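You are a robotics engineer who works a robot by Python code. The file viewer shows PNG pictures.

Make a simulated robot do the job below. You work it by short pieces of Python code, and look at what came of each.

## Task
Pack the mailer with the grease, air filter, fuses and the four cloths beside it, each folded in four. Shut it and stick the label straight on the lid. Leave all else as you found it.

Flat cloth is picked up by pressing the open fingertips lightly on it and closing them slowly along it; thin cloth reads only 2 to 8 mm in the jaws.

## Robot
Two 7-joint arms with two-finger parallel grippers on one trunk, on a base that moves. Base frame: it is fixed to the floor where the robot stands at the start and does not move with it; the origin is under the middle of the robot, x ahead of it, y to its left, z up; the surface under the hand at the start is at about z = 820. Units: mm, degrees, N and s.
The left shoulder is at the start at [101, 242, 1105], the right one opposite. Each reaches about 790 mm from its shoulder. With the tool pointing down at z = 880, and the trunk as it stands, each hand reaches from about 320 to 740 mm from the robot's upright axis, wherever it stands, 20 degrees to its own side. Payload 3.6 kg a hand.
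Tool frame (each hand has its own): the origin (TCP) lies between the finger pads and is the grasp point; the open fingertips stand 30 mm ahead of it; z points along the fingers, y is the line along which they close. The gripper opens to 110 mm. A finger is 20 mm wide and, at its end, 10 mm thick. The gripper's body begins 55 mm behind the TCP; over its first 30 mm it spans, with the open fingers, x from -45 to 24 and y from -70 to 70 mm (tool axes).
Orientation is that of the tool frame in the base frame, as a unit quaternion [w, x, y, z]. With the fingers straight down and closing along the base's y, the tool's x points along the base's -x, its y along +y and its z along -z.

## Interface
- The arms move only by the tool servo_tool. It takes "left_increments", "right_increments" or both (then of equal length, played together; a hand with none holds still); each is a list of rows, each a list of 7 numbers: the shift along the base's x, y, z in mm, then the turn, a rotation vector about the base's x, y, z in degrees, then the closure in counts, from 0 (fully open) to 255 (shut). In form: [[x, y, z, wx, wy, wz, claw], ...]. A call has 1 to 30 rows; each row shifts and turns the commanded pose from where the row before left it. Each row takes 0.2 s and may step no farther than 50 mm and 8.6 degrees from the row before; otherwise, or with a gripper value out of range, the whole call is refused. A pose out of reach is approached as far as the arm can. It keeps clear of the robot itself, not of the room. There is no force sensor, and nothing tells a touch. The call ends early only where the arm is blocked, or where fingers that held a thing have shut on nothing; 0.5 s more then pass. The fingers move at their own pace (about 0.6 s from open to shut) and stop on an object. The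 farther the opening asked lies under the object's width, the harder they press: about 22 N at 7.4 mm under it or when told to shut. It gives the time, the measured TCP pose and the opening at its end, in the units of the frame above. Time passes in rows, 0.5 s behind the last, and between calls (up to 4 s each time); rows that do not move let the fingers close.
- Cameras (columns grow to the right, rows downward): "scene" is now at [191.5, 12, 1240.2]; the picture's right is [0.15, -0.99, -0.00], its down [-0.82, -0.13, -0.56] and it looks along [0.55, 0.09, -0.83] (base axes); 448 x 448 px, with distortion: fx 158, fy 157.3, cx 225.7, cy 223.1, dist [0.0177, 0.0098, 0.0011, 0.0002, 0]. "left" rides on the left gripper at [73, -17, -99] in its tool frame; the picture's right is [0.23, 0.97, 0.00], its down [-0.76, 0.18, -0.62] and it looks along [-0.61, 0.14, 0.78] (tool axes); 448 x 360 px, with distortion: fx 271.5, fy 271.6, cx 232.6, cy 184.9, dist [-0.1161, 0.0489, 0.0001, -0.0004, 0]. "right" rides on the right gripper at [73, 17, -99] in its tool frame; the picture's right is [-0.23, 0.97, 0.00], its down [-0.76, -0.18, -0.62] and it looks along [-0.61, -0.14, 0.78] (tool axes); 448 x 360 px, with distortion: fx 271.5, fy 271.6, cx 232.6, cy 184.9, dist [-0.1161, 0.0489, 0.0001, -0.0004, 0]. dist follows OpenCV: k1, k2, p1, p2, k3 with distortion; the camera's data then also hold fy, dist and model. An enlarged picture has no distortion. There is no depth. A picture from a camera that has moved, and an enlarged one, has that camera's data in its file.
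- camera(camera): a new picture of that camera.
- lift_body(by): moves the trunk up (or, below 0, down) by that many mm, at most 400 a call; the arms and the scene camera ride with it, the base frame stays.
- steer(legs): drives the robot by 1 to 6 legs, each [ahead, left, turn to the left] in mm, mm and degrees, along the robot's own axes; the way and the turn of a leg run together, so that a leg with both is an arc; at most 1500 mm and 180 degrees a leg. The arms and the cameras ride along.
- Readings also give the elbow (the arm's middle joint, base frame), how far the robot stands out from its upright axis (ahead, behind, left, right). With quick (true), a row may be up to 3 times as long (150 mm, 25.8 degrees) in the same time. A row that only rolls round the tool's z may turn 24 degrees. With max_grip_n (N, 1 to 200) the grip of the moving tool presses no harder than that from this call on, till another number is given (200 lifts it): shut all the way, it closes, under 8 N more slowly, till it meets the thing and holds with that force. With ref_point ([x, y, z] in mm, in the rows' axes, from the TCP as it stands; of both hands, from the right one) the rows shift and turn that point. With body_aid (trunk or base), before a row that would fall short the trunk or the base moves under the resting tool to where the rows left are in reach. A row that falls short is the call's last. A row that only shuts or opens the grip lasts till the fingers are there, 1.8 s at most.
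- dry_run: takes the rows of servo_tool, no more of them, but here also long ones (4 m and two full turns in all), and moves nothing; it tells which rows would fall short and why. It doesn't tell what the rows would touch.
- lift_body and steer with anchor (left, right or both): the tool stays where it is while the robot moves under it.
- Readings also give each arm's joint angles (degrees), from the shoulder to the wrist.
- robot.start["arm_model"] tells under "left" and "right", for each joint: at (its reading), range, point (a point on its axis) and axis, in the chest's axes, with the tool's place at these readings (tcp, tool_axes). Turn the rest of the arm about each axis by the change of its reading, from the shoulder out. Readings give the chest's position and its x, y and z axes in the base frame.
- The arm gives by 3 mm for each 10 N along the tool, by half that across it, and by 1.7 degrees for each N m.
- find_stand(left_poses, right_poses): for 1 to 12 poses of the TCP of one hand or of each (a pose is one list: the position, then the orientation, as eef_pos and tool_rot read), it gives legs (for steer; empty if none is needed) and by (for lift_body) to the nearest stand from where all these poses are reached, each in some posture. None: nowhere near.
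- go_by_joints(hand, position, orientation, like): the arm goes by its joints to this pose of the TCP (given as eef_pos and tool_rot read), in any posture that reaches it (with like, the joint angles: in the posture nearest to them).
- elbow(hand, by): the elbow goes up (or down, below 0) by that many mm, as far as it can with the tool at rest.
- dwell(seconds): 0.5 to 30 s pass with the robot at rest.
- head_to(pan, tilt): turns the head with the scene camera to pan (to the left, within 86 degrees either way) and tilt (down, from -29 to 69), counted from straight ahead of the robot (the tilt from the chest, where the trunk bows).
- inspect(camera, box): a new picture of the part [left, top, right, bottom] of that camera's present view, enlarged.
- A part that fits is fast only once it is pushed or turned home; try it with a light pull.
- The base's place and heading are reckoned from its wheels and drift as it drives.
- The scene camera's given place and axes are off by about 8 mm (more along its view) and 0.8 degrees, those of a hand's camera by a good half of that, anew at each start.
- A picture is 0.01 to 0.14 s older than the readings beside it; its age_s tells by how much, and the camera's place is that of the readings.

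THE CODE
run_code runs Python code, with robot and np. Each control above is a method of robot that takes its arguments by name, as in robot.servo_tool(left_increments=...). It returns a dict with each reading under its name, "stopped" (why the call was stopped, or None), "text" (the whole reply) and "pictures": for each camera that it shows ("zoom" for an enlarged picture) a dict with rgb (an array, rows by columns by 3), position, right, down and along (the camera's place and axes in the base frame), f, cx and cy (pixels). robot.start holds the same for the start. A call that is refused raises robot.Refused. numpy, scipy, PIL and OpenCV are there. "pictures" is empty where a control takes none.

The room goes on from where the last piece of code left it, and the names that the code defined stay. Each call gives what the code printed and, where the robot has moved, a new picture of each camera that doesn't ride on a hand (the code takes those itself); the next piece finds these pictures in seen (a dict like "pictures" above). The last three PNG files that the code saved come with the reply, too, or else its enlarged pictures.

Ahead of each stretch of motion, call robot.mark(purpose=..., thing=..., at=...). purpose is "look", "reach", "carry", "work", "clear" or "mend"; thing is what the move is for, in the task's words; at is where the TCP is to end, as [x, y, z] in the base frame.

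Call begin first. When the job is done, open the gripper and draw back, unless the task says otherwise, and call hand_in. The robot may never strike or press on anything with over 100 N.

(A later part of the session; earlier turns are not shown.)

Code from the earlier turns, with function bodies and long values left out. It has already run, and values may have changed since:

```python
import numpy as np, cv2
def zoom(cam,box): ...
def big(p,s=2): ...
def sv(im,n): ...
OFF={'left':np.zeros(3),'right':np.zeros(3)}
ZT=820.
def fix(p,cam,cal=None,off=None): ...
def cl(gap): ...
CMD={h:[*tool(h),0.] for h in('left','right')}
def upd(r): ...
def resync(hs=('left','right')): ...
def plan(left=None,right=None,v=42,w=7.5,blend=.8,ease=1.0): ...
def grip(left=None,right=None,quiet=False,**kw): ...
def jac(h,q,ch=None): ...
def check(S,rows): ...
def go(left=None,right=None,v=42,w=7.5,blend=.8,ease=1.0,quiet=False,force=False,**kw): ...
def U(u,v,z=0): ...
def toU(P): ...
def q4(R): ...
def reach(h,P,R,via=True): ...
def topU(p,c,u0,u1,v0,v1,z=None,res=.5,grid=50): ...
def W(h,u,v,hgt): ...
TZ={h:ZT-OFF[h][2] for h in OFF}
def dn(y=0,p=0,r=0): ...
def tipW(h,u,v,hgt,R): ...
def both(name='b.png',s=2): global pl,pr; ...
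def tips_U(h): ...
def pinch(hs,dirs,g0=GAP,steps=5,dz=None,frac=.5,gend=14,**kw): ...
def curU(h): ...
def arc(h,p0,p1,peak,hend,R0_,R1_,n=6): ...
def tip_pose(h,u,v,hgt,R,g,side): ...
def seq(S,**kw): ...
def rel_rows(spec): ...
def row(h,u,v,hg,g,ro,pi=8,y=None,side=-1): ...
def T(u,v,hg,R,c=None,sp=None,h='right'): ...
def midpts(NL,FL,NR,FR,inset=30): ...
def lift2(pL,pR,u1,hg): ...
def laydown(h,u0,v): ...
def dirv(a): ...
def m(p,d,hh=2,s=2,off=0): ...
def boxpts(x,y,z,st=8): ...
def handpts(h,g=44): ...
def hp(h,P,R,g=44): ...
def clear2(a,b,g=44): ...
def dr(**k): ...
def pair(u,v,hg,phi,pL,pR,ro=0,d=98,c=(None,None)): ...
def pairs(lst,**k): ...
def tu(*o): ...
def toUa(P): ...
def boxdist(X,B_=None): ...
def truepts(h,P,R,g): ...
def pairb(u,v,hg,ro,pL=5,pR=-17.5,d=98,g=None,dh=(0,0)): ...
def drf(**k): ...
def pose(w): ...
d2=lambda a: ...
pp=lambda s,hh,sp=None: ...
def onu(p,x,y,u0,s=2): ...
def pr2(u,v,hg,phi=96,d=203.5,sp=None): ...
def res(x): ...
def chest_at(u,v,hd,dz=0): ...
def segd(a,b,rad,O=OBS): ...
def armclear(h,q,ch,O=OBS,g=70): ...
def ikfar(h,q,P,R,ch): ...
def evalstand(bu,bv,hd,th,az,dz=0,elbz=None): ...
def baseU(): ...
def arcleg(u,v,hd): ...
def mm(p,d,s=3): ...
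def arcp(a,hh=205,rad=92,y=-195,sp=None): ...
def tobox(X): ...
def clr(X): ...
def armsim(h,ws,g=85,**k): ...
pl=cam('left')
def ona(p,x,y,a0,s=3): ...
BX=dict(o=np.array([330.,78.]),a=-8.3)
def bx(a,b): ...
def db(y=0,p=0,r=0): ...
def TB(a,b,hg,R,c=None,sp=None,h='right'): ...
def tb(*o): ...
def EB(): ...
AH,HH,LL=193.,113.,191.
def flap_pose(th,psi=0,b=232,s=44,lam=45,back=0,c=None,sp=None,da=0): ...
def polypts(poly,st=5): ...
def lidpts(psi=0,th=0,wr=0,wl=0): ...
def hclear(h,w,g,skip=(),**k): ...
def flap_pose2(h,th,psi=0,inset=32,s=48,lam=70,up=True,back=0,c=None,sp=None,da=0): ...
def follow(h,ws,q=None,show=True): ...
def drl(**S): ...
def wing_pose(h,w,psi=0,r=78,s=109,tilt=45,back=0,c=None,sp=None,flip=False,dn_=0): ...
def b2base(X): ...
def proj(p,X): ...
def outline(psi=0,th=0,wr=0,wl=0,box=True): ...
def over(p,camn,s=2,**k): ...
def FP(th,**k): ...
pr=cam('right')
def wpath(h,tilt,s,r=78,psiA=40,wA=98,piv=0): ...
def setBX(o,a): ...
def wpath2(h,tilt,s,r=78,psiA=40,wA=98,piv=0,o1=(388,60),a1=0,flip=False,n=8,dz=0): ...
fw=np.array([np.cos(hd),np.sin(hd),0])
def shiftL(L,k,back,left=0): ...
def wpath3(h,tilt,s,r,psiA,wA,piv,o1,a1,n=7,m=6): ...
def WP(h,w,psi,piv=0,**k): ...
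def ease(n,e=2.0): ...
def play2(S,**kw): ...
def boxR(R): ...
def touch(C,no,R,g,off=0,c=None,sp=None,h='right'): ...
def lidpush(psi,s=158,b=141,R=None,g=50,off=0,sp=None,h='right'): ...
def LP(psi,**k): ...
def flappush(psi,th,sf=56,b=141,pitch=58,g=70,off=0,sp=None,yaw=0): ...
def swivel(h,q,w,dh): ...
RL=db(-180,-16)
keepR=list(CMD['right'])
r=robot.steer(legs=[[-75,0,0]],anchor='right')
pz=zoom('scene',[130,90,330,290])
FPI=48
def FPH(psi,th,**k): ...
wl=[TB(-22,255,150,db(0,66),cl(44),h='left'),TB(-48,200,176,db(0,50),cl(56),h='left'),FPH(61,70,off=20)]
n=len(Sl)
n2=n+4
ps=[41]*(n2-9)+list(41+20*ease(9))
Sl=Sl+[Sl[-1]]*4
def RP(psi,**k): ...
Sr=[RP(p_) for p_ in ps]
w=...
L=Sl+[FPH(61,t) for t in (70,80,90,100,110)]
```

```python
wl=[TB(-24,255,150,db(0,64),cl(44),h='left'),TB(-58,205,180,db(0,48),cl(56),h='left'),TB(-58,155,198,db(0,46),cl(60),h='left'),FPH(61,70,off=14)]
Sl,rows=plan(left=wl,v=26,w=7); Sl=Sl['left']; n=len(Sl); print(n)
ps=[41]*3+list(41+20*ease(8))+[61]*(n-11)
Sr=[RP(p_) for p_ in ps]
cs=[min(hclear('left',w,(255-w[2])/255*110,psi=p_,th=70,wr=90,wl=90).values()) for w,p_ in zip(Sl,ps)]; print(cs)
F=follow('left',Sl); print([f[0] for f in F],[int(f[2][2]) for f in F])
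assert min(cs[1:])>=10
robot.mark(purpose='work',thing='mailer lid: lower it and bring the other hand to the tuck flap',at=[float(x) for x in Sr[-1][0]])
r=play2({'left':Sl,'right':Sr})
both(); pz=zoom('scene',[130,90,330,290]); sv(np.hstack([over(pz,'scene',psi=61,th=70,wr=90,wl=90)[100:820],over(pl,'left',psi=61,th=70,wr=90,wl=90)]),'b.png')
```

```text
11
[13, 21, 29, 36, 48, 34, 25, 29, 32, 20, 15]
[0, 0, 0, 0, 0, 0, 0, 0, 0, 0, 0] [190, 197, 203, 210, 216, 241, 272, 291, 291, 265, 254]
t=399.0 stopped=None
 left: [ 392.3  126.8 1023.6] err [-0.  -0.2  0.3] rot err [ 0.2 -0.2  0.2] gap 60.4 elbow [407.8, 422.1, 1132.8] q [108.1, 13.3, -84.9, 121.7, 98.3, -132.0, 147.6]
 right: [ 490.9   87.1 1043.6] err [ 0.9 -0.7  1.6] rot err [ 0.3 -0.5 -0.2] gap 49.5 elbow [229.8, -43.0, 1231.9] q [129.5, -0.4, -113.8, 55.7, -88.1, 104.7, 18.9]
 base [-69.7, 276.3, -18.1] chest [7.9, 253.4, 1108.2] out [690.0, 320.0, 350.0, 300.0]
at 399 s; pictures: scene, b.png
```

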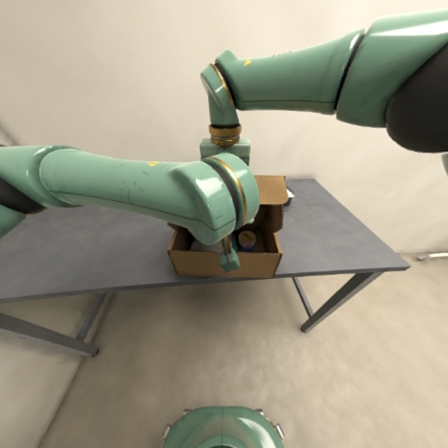

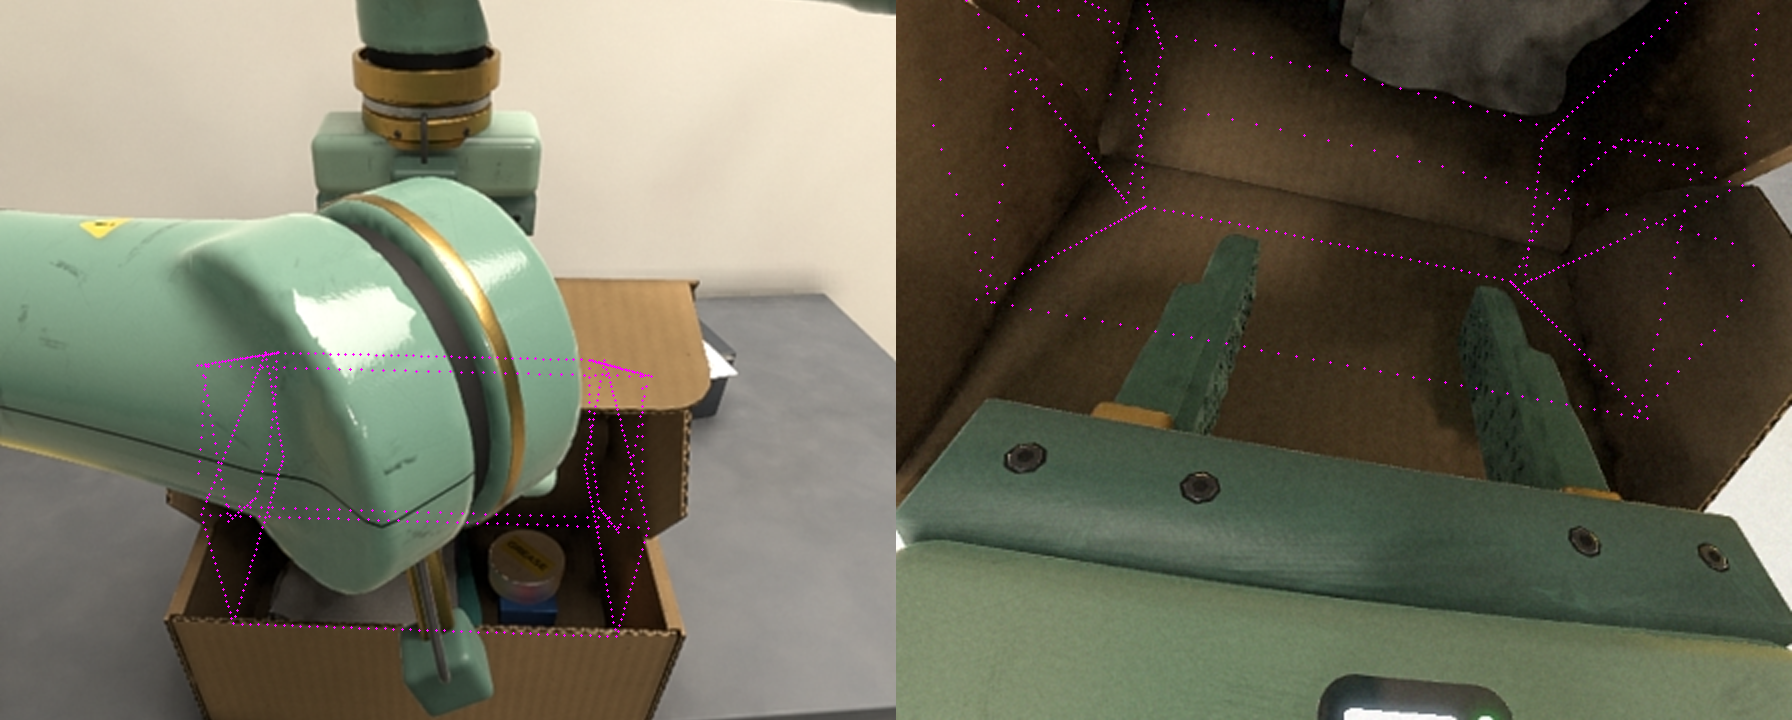

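```python
pz=zoom('scene',[150,140,320,310]); sv(np.hstack([big(pz,2)[:720],big(pr,2)]),'b.png'); sv(big(pz,2),'s.png')
```

```text
at 399 s; pictures: b.png, s.png
```

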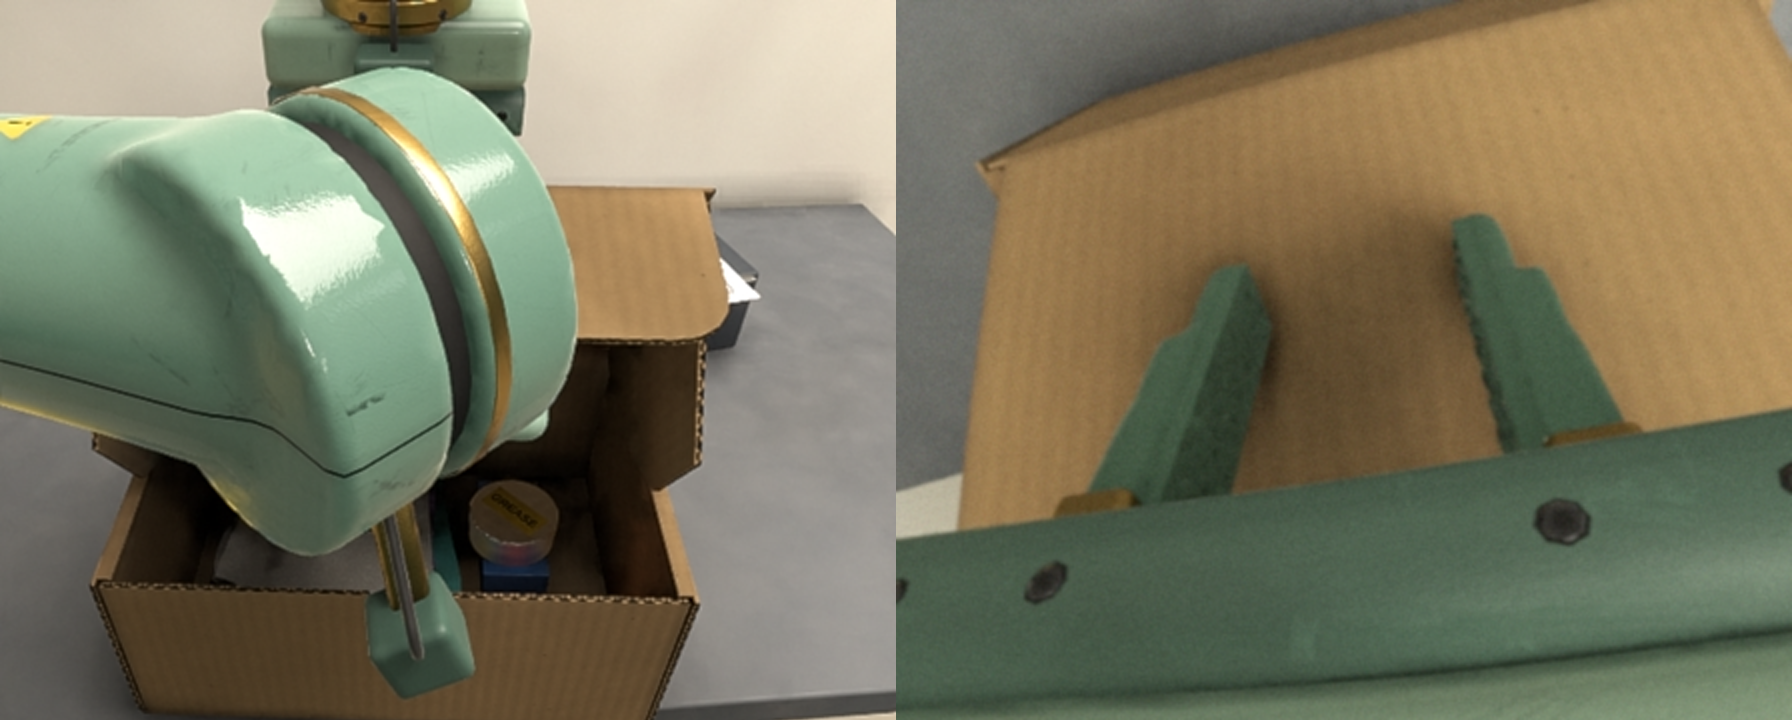

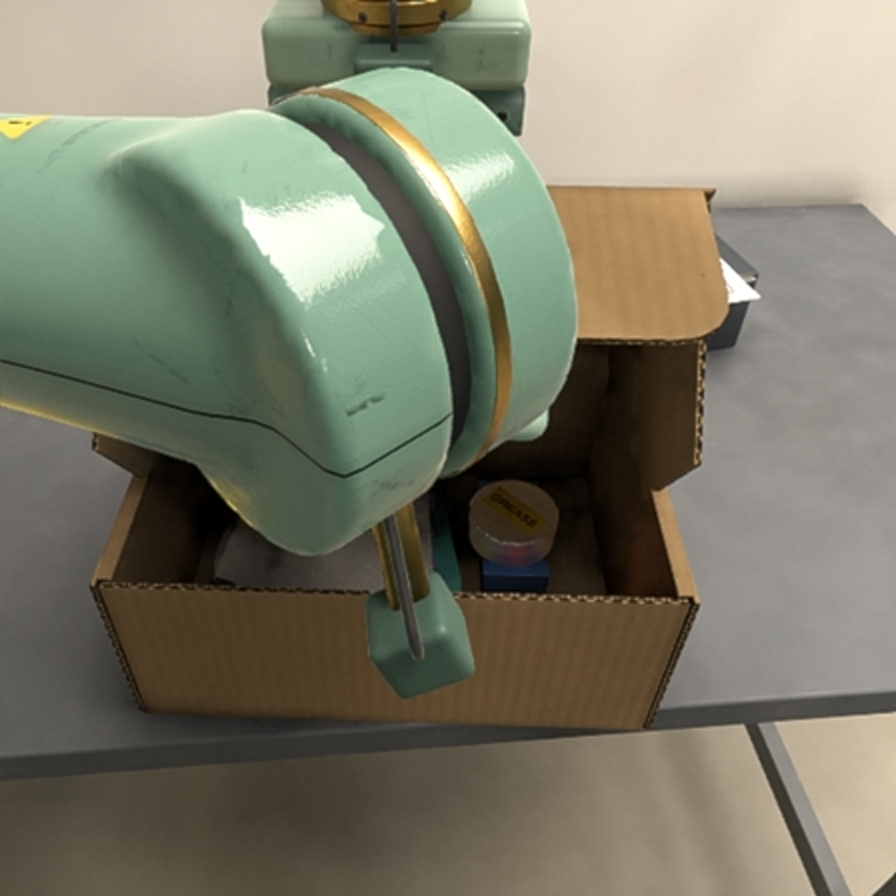

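```python
from scipy.optimize import least_squares
def lidpt(psi,b,s,r=0):
    p_=np.radians(psi); return np.array([AH-s*np.sin(p_)-r*np.cos(p_),b,HH+s*np.cos(p_)-r*np.sin(p_)])
def fitbox(p,camn,obs,s=2,psi0=40):
    q=fix(p,camn); keep=dict(BX)
    def res(x):
        setBX(x[:2],x[2]); X=np.array([lidpt(x[3],*k[1:]) if k[0]=='L' else k for k,_ in obs],float)
        return np.r_[(((proj(q,X)+.5)*s-.5)-np.array([v for _,v in obs])).ravel(),1e-4*(x[3]-psi0)]
    o=least_squares(res,[*keep['o'],keep['a'],psi0]); setBX(keep['o'],keep['a']); return o.x.round(1),o.fun[:-1].round(0)
x,e=fitbox(pz,'scene',[((0,0,112),(698,600)),((0,281,112),(92,583)),((0,0,0),(650,728)),((0,281,0),(143,712)),(('L',12,191),(716,191)),(('L',12,83,104),(701,464)),(('L',271,83,104),(94,447))])
print(x,e); BX1=dict(BX); setBX(x[:2],x[2]); PS=x[3]
for h in ('left','right'):
    w=CMD[h]; X=w[0]+w[1].apply([0,0,30]); X[:2]+=OFF[h][:2]; X[2]+=ZT-TZ[h]
    print(h,tobox(toUa(X))[0].round(0),hclear(h,w,60 if h=='left' else 50,psi=PS,th=70,wr=90,wl=90))
sv(np.hstack([over(pz,'scene',psi=PS,th=70,wr=90,wl=90)[100:820],over(pl,'left',psi=PS,th=70,wr=90,wl=90)]),'b.png'); sv(over(pr,'right',psi=PS,th=70,wr=90,wl=90),'s.png')
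```

```text
[291.9  78.7  -6.2  29.7] [  1.   9.  -1.   3.  -1.   3.  -2.  -2.   0. -27. -43.  15.  45.  15.]
left [ 63. 145. 187.] {'lid': 66, 'flap': 4, 'wr': 83, 'wl': 75, 'wall': 86}
right [148. 146. 188.] {'lid': 0, 'flap': 4, 'wr': 78, 'wl': 70, 'wall': 82}
at 399 s; pictures: b.png, s.png
```

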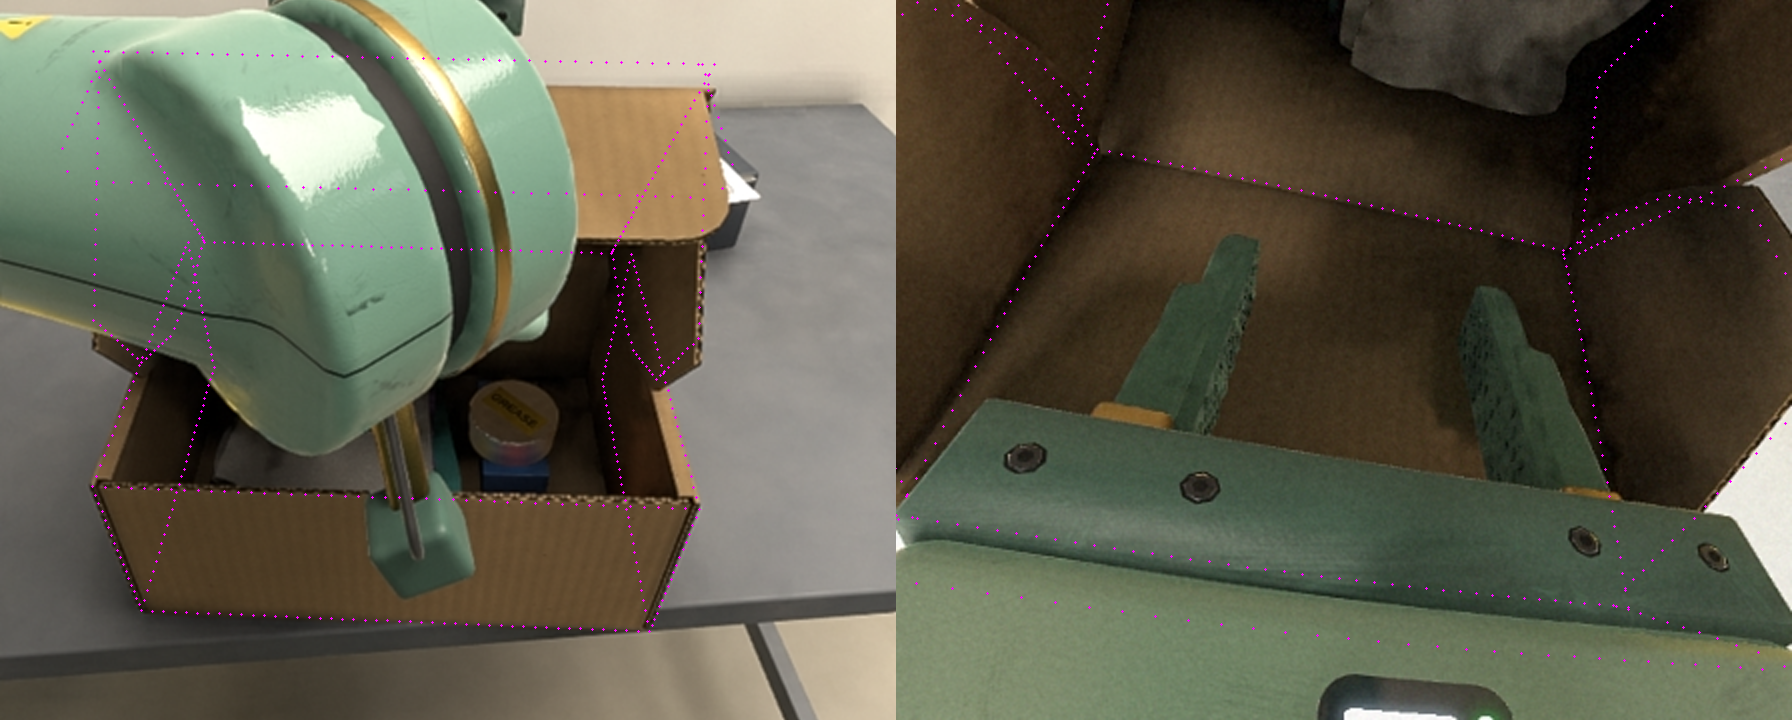

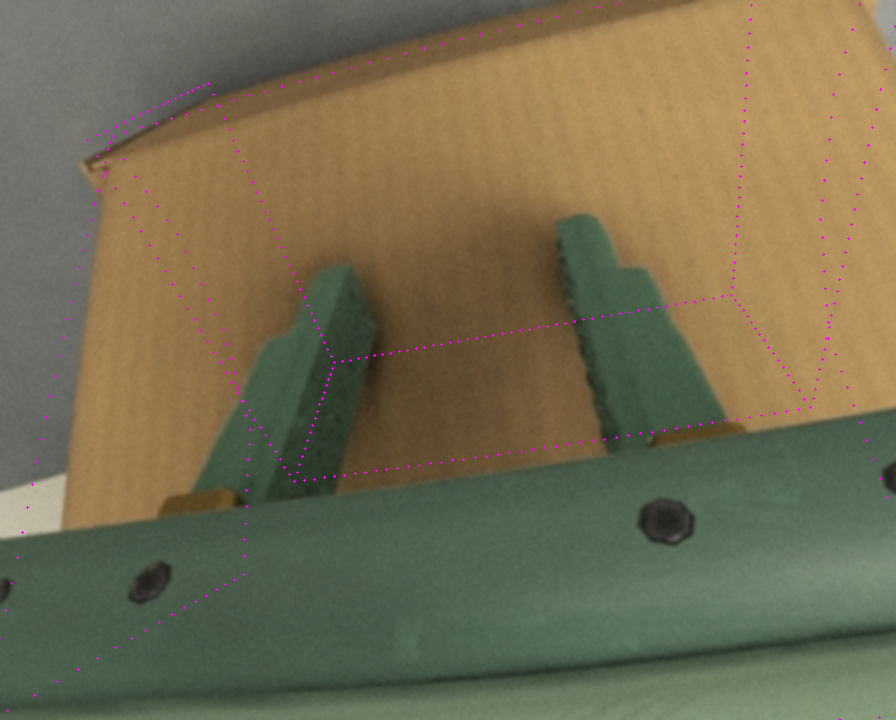

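```python
x,e=fitbox(pz,'scene',[((0,0,112),(698,600)),((0,281,112),(92,583)),((0,0,0),(650,728)),((0,281,0),(143,712)),(('L',12,191),(716,191)),(('L',12,148,104),(701,464)),(('L',271,148,104),(94,447))])
print(x,e); setBX(x[:2],x[2]); PS=x[3]
def tipsB(h):
    w=CMD[h]; X=w[0]+w[1].apply([0,0,30]); X[:2]+=OFF[h][:2]; X[2]+=ZT-TZ[h]; return tobox(toUa(X))[0].round(1)
for h in ('left','right'): print(h,tipsB(h),hclear(h,CMD[h],60 if h=='left' else 50,psi=PS,th=70,wr=90,wl=90))
sv(np.hstack([over(pz,'scene',psi=PS,th=70,wr=90,wl=90)[100:820],over(pl,'left',psi=PS,th=70,wr=90,wl=90)]),'b.png'); sv(over(pr,'right',psi=PS,th=70,wr=90,wl=90),'s.png')
```

```text
[294.7  77.6  -5.7  33.8] [ 2.  3.  1.  3. -0. -2. -0. -2.  1. -0. -5. -1.  2.  1.]
left [ 61.5 145.6 187.2] {'lid': 58, 'flap': 2, 'wr': 84, 'wl': 75, 'wall': 85}
right [146.8 145.2 188. ] {'lid': 1, 'flap': 16, 'wr': 81, 'wl': 74, 'wall': 83}
at 399 s; pictures: b.png, s.png
```

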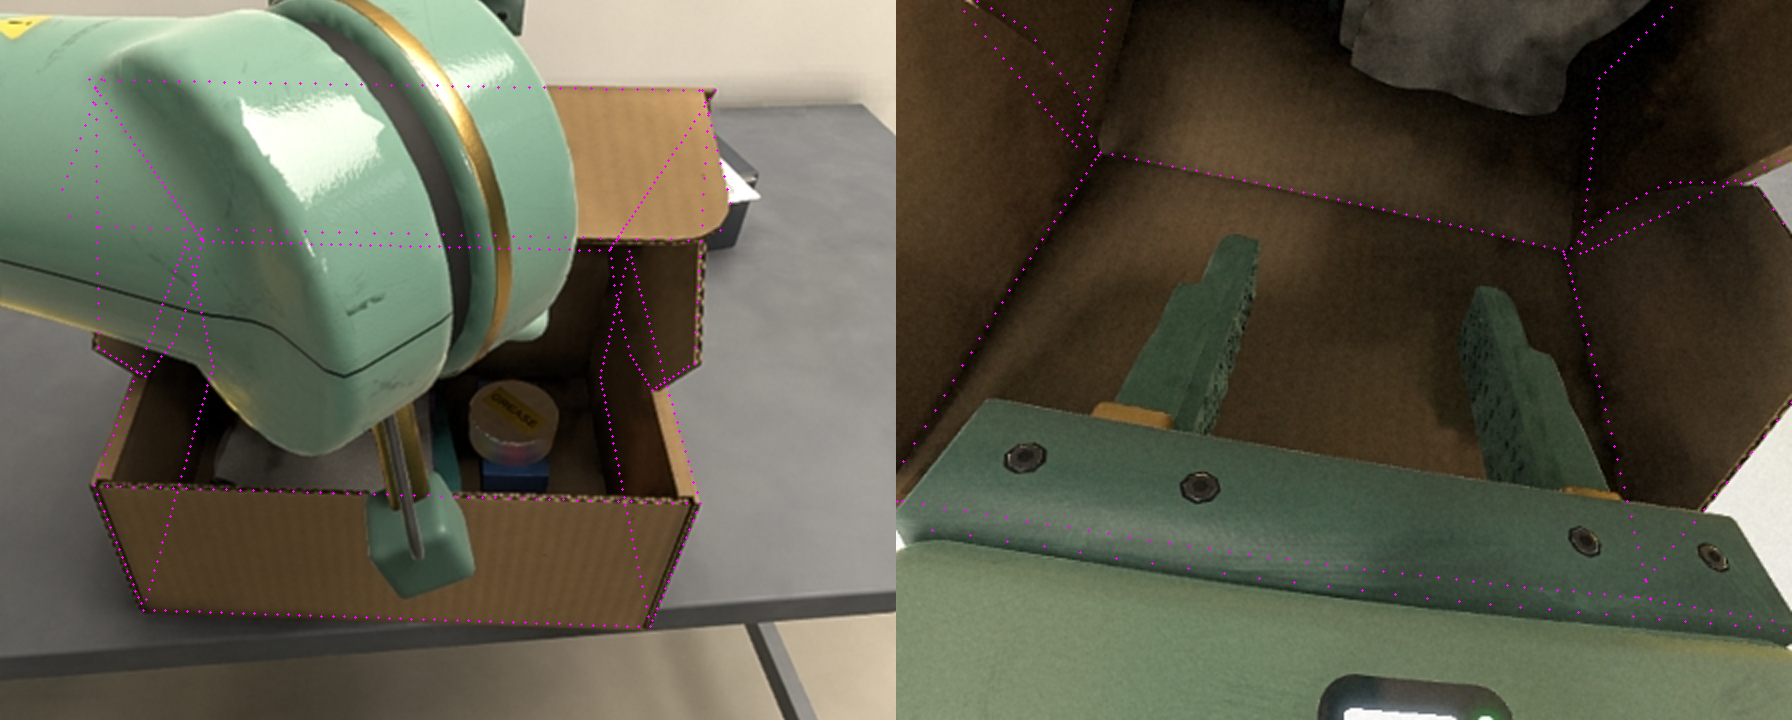

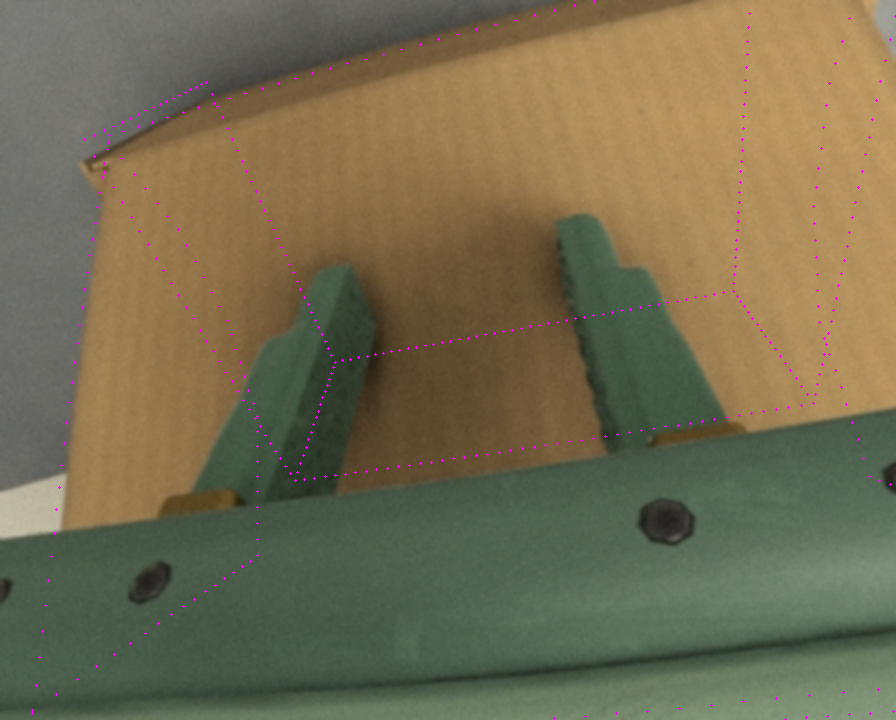

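```python
DA_R=-5.5; BXs=dict(BX)
def ridge(psi,da=0,up=0,g=50,pitch=0,sp=None,b=143):
    p_=np.radians(psi); return TB(AH-LL*np.sin(p_)+DA_R+da,b,HH+LL*np.cos(p_)+1.8+up,db(-180,pitch),cl(g),sp)
def front(a=0,hh=92,pitch=52,g=60,b=141,sp=None): return touch(np.array([1.5,b,hh]),np.array([-1.,0,0]),db(0,pitch),g,-a,sp=sp,h='left')
wl=[TB(20,145,172,db(0,48),cl(60),h='left'),TB(-18,143,150,db(0,48),cl(60),h='left'),front(-10,pitch=50)]
wr_=[LP(33.8,s=120,b=143,off=1.5),LP(33.8,s=188,b=143,off=1.5),ridge(33.8,da=9,up=2),ridge(33.8,da=0,up=1)]
S,rows=plan(left=wl,right=wr_,v=22,blend=.4)
for a,b in zip(S['left'],S['right']):
    print(tobox(toUa(a[0]+a[1].apply([0,0,30])))[0].round(0),hclear('left',a,60,psi=PS,th=70,wr=90,wl=90),tobox(toUa(b[0]+b[1].apply([0,0,30])))[0].round(0),int(clear2(a,b,60)))
for x in follow('left',S['left']): print(x)
print(drl(**S))
```

```text
[ 55. 146. 182.] {'lid': 65, 'flap': 6, 'wr': 84, 'wl': 76, 'wall': 78} [143. 142. 198.] 71
[ 34. 146. 174.] {'lid': 88, 'flap': 23, 'wr': 87, 'wl': 81, 'wall': 61} [134. 141. 213.] 89
[ 13. 145. 164.] {'lid': 110, 'flap': 36, 'wr': 91, 'wl': 85, 'wall': 47} [125. 141. 227.] 111
[ -7. 144. 153.] {'lid': 133, 'flap': 54, 'wr': 95, 'wl': 91, 'wall': 39} [116. 141. 241.] 134
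[-17. 143. 135.] {'lid': 147, 'flap': 67, 'wr': 101, 'wl': 99, 'wall': 30} [107. 141. 256.] 153
[-16. 143. 113.] {'lid': 155, 'flap': 77, 'wr': 104, 'wl': 104, 'wall': 15} [ 97. 141. 270.] 155
[-15. 142.  90.] {'lid': 166, 'flap': 92, 'wr': 112, 'wl': 112, 'wall': 9} [ 85. 141. 280.] 162
[-15. 142.  82.] {'lid': 170, 'flap': 98, 'wr': 115, 'wl': 115, 'wall': 9} [ 80. 141. 280.] 162
(0, array([ 108.,   13.,  -86.,  123.,   99., -132.,  149.]), array([292., 509., 315.]))
(0, array([ 110.,   12.,  -88.,  127.,  102., -133.,  156.]), array([291., 503., 325.]))
(0, array([ 112.,   10.,  -91.,  130.,  104., -134.,  163.]), array([290., 494., 335.]))
(0, array([ 114.,    8.,  -94.,  133.,  105., -135.,  169.]), array([289., 482., 343.]))
(0, array([ 123.,    5., -103.,  134.,  100., -122.,  170.]), array([278., 465., 383.]))
(0, array([ 137.,   -4., -116.,  134.,   91.,  -99.,  172.]), array([242., 424., 447.]))
(25, array([ 111.,    8., -106.,  133.,   93., -131.,  172.]), array([292., 481., 319.]))
(33, array([ 100.,   11., -100.,  133.,   93., -143.,  172.]), array([293., 499., 263.]))
left hand would fall short: row 7, 8 (row 7: joint 7 at its end (1 is at the shoulder); short by 18.0 mm and 1.0 degrees; another posture of the arm reaches the last pose; with body_aid the robot looks for a place from which the rows are in reach)
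at 399 s; pictures: scene
```

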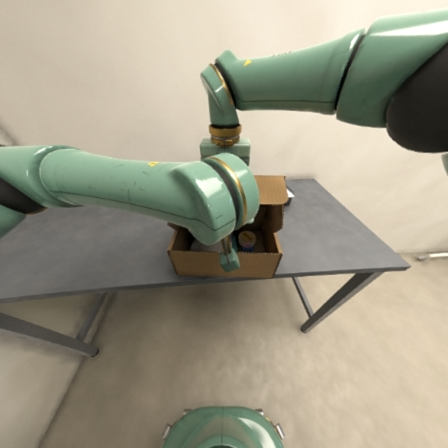

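```python
for pit in (36,30,24):
    wl=[TB(20,145,168,db(0,45),cl(60),h='left'),TB(-16,143,145,db(0,pit+3),cl(60),h='left'),front(-9,pitch=pit)]
    S,rows=plan(left=wl,right=wr_,v=22,blend=.4)
    F=follow('left',S['left']); print(pit,[f[0] for f in F],F[-1][1:],[min(hclear('left',a,60,psi=PS,th=70,wr=90,wl=90).values()) for a in S['left']],hclear('left',front(0,pitch=pit),60,psi=46,th=70,wr=90,wl=90)['flap'],drl(**S))
```

```text
36 [0, 0, 0, 0, 0, 0, 0, 0] (array([ 102.,   10.,  -94.,  128.,  101., -130.,  160.]), array([294., 492., 276.])) [5, 18, 26, 36, 29, 12, 8, 8] 19 every row is in reach
30 [0, 0, 0, 0, 0, 0, 0, 0] (array([ 101.,   11.,  -90.,  126.,  105., -128.,  155.]), array([294., 499., 271.])) [5, 17, 25, 31, 29, 11, 8, 8] 8 every row is in reach
24 [0, 0, 0, 0, 0, 0, 0, 0] (array([ 100.,   12.,  -87.,  122.,  110., -126.,  150.]), array([293., 504., 268.])) [6, 20, 24, 24, 26, 13, 7, 8] 3 every row is in reach
at 399 s; pictures: scene
```

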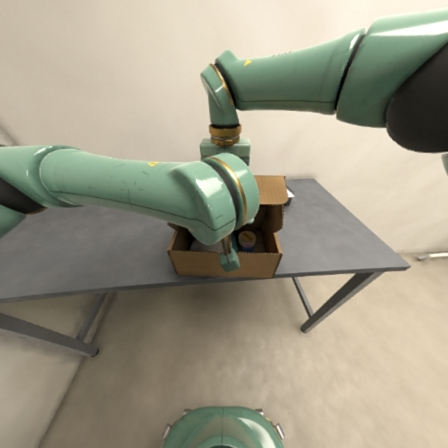

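```python
wl=[TB(20,145,168,db(0,45),cl(60),h='left'),TB(-16,143,145,db(0,39),cl(60),h='left'),front(-9,hh=100,pitch=36),front(-2,hh=92,pitch=36)]
robot.mark(purpose='mend',thing='mailer: block its front wall after it slid',at=[float(x) for x in wl[-1][0]])
r=go(left=wl,v=24,blend=.5)
both(); pz=zoom('scene',[150,140,320,310]); sv(np.hstack([over(pz,'scene',psi=PS,th=70,wr=90,wl=90)[100:820],over(pl,'left',psi=PS,th=70,wr=90,wl=90)]),'b.png')
```

```text
t=401.0 stopped=None
 left: [327.3 145.7 926.6] err [-1.2  0.6 -0.4] rot err [ 0.2  0.  -0. ] gap 60.4 elbow [405.9, 405.9, 1090.2] q [101.0, 10.4, -93.2, 127.5, 100.3, -130.1, 158.9]
 right: [ 489.8   87.7 1043.6] err [-0.2 -0.1  1.6] rot err [ 0.2 -0.4 -0.1] gap 49.5 elbow [230.0, -44.1, 1232.0] q [129.6, -0.4, -113.8, 55.9, -88.1, 104.8, 18.8]
 base [-69.8, 276.3, -18.1] chest [7.8, 253.4, 1107.8] out [690.0, 320.0, 330.0, 300.0]
at 401 s; pictures: scene, b.png
```

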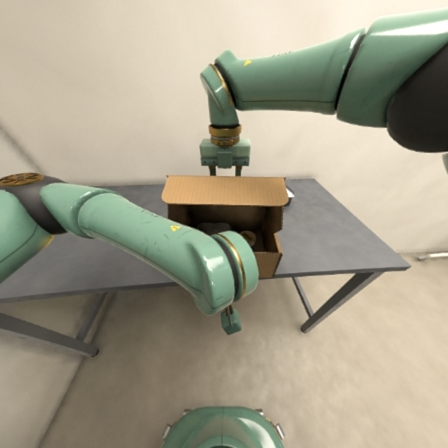

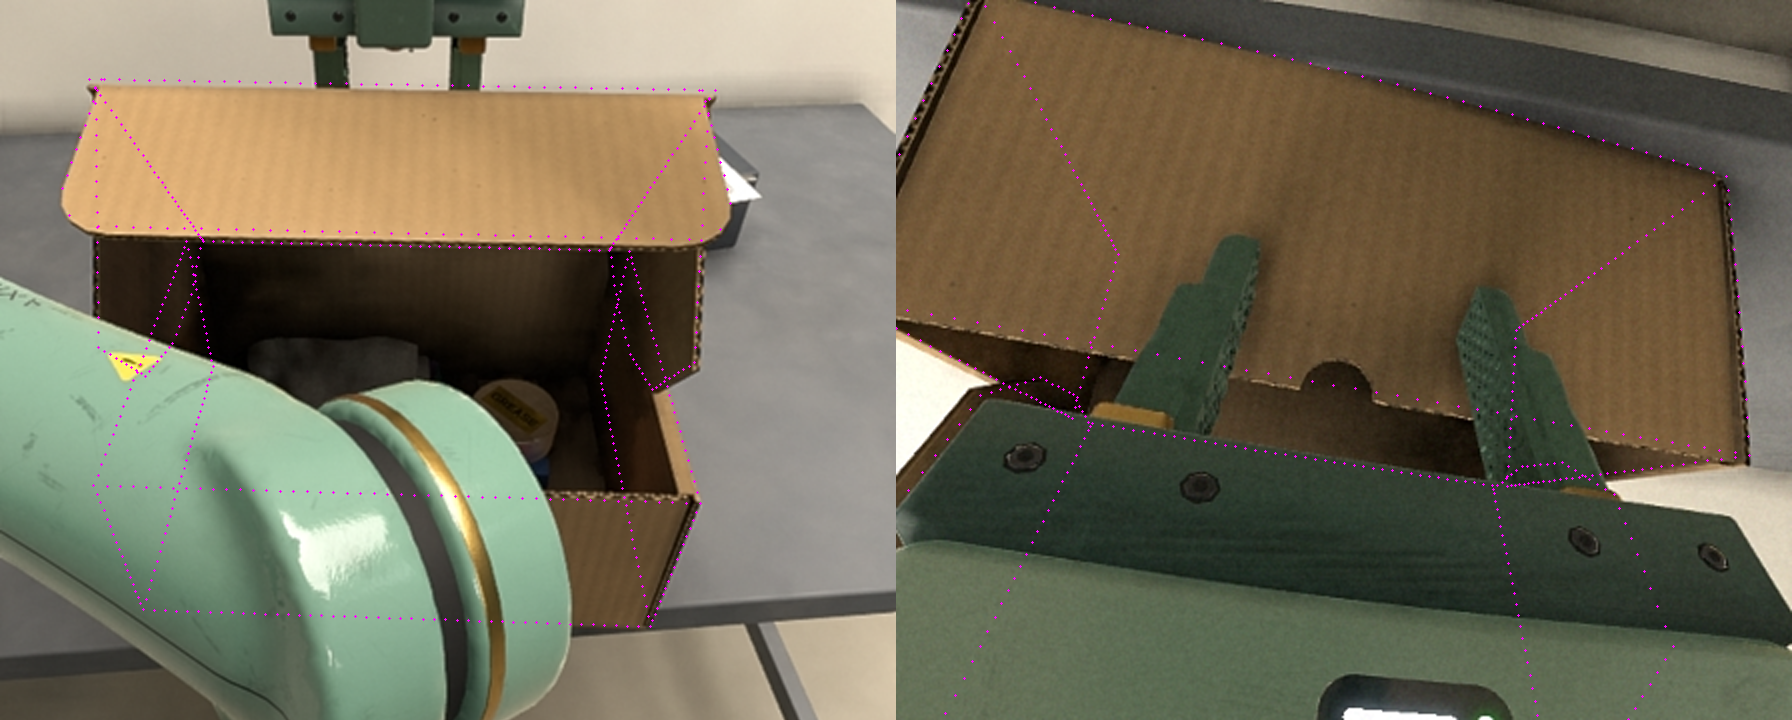

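```python
PS=34.8
wr_=[LP(PS,s=110,b=143,off=1.5),LP(PS,s=188,b=143,off=1.5),ridge(PS,da=9,up=3),ridge(PS,da=-1,up=2)]
robot.mark(purpose='mend',thing='mailer lid: take it by its top ridge',at=[float(x) for x in wr_[-1][0]])
r=go(right=wr_,v=24,blend=.4)
both(); pz=zoom('scene',[150,130,320,300]); sv(np.hstack([over(pz,'scene',psi=PS,th=70,wr=90,wl=90)[:720],over(pr,'right',psi=PS,th=70,wr=90,wl=90)]),'b.png')
```

```text
t=402.9 stopped=None
 left: [328.6 145.4 927.2] err [0.1 0.3 0.2] rot err [ 0.  -0.1 -0.1] gap 60.4 elbow [406.2, 406.9, 1091.0] q [101.0, 10.5, -93.1, 127.5, 100.2, -130.1, 158.7]
 right: [ 423.8  109.7 1128.2] err [-0.3  0.3  0.6] rot err [-0.1 -0.3 -0.1] gap 49.5 elbow [189.0, -59.0, 1292.0] q [141.9, 4.9, -109.1, 69.5, -85.4, 111.3, 24.1]
 base [-69.7, 276.3, -18.1] chest [8.0, 253.3, 1107.8] out [620.0, 320.0, 330.0, 310.0]
at 403 s; pictures: scene, b.png
```

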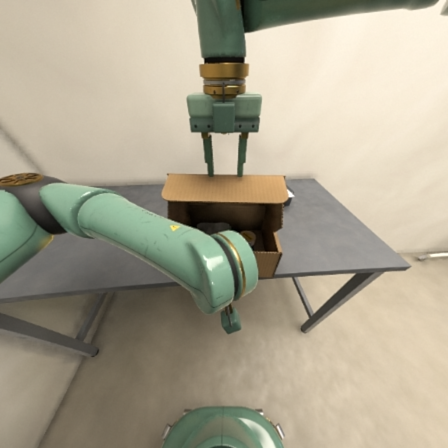

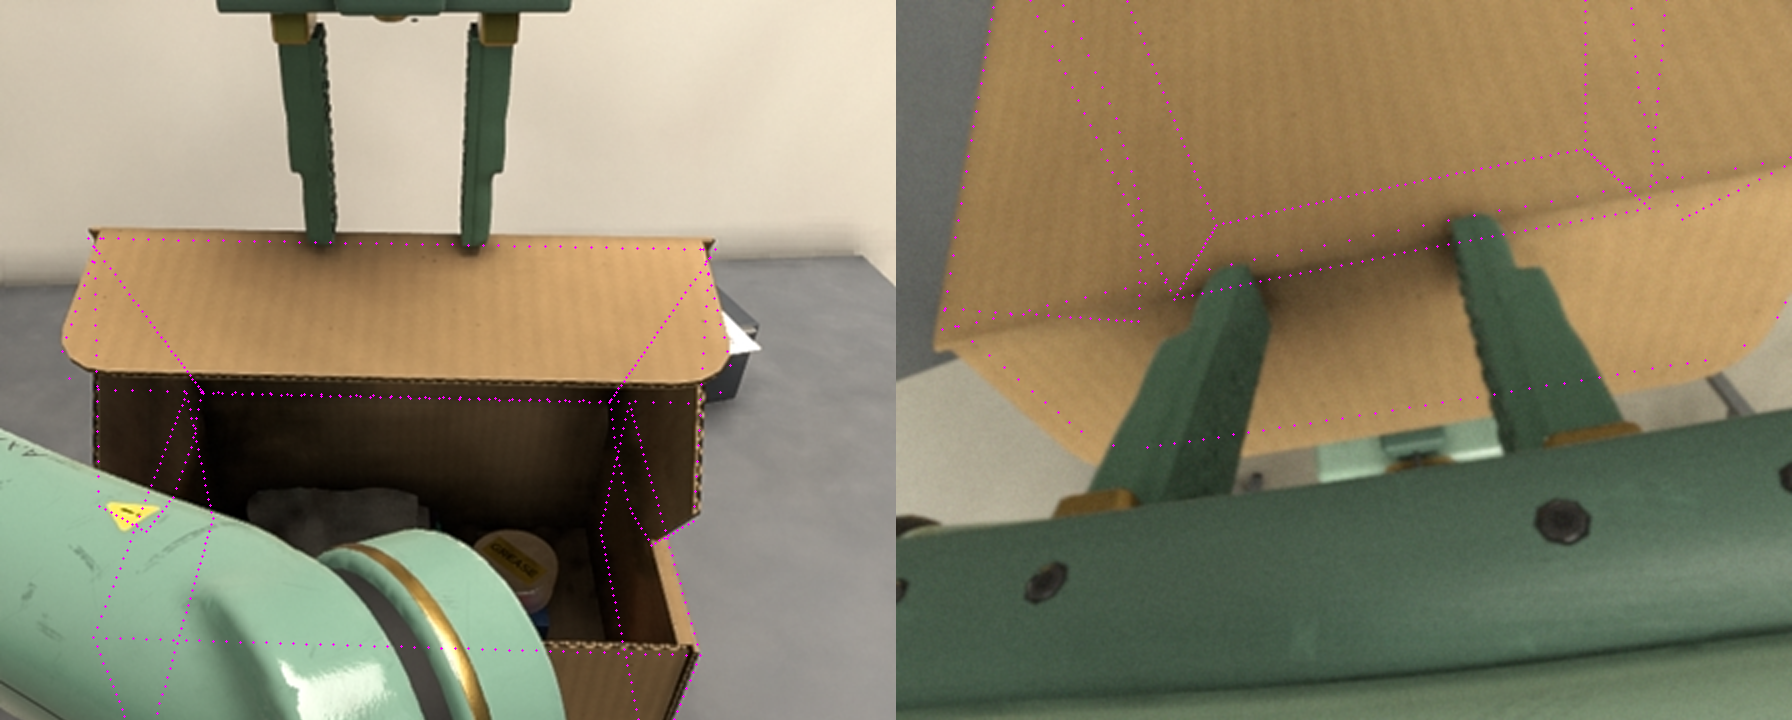

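```python
o0=BXs['o'].copy(); a0=BXs['a']; o1=o0+84*d2(a0); S={'left':[],'right':[]}
for f in ease(11):
    setBX(o0+(o1-o0)*f,a0); p_=34.8+(46-34.8)*min(1,f*1.4)
    S['left'].append(front(-2+3*min(1,f*6),hh=92,pitch=36+6*f)); S['right'].append(ridge(p_,da=-1+2*min(1,f*3),up=2*(1-min(1,f*5))))
print(hclear('left',S['left'][-1],60,psi=46,th=70,wr=90,wl=90))
robot.mark(purpose='mend',thing='mailer: push it back from the table edge, lid pressed down',at=[float(x) for x in S['left'][-1][0]])
r=play2(S); PS=46
both(); pz=zoom('scene',[140,110,320,290]); sv(np.hstack([over(pz,'scene',psi=PS,th=70,wr=90,wl=90)[:720],over(pr,'right',psi=PS,th=70,wr=90,wl=90)]),'b.png'); sv(over(pl,'left',psi=PS,th=70,wr=90,wl=90),'s.png')
```

```text
{'lid': 107, 'flap': 29, 'wr': 88, 'wl': 89, 'wall': 0}
t=406.0 stopped=None
 left: [408.4 116.7 924.4] err [-0.2  0.6  0.1] rot err [0.  0.1 0. ] gap 60.4 elbow [405.9, 424.0, 1052.0] q [93.4, 13.6, -88.2, 115.4, 82.2, -123.2, 137.6]
 right: [ 477.2   89.6 1103.3] err [-1.1 -0.2  1.8] rot err [ 0.2 -0.2 -0. ] gap 49.4 elbow [215.9, -33.9, 1260.9] q [135.7, -1.3, -113.8, 52.6, -87.2, 113.0, 12.5]
 base [-69.7, 276.3, -18.1] chest [7.5, 253.5, 1108.0] out [680.0, 320.0, 340.0, 300.0]
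at 406 s; pictures: scene, b.png, s.png
```

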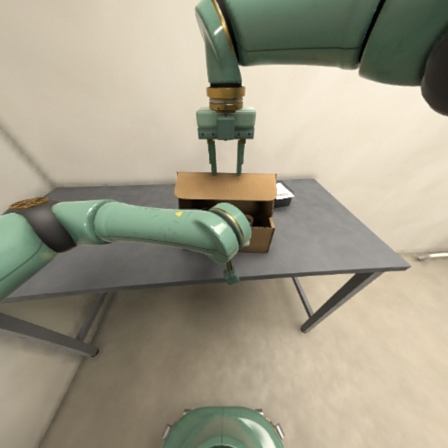

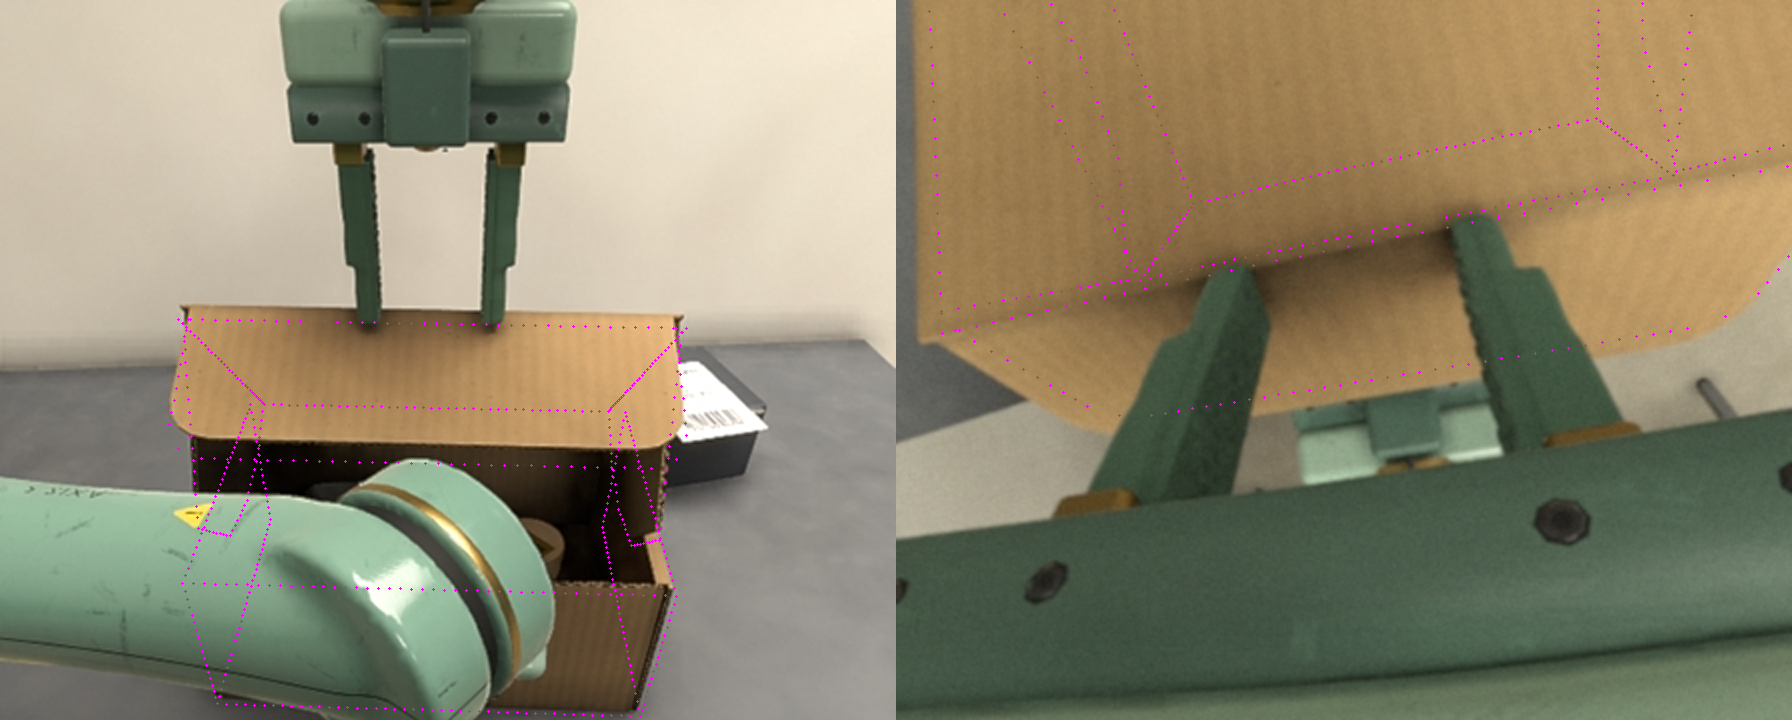

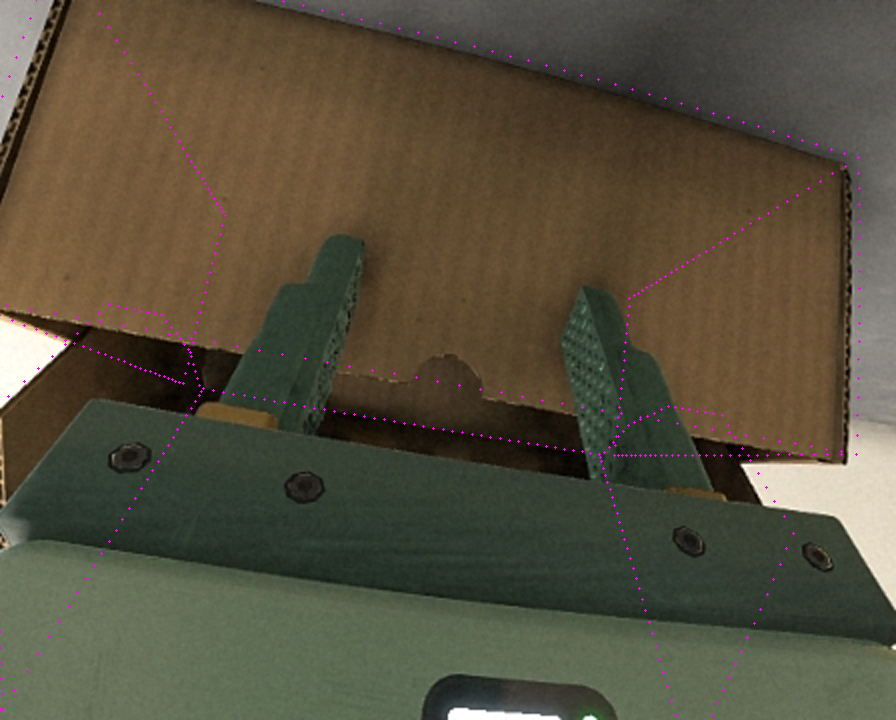

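```python
x,e=fitbox(pz,'scene',[((0,0,112),(672,585)),((0,0,0),(635,709)),((0,281,0),(216,697)),(('L',12,192),(683,317)),(('L',271,192),(181,307))]); print(x,e)
x2,e2=fitbox(pl,'left',[((0,281,0),(848,166)),((0,281,112),(847,462)),((0,140.5,101),(447,355))],psi0=44); print(x2,e2)
setBX(x[:2],x[2]); PS=x[3]; print(tipsB('left'),tipsB('right'),lidpt(PS,0,191))
sv(np.hstack([over(pz,'scene',psi=PS,th=68,wr=90,wl=90)[:720],over(pr,'right',psi=PS,th=68,wr=90,wl=90)]),'b.png'); sv(over(pl,'left',psi=PS,th=68,wr=90,wl=90),'s.png')
```

```text
[385.2  69.6  -5.8  45.3] [ 0.  2.  2. -1.  2. -2.  1. -1. -4.  0.]
[404.7  67.8  -1.3  44. ] [ 0. -2. -2. -8.  2.  1.]
[-12.8 139.9  86. ] [ 44.  142.  247.5] [ 57.2   0.  247.3]
at 406 s; pictures: b.png, s.png
```

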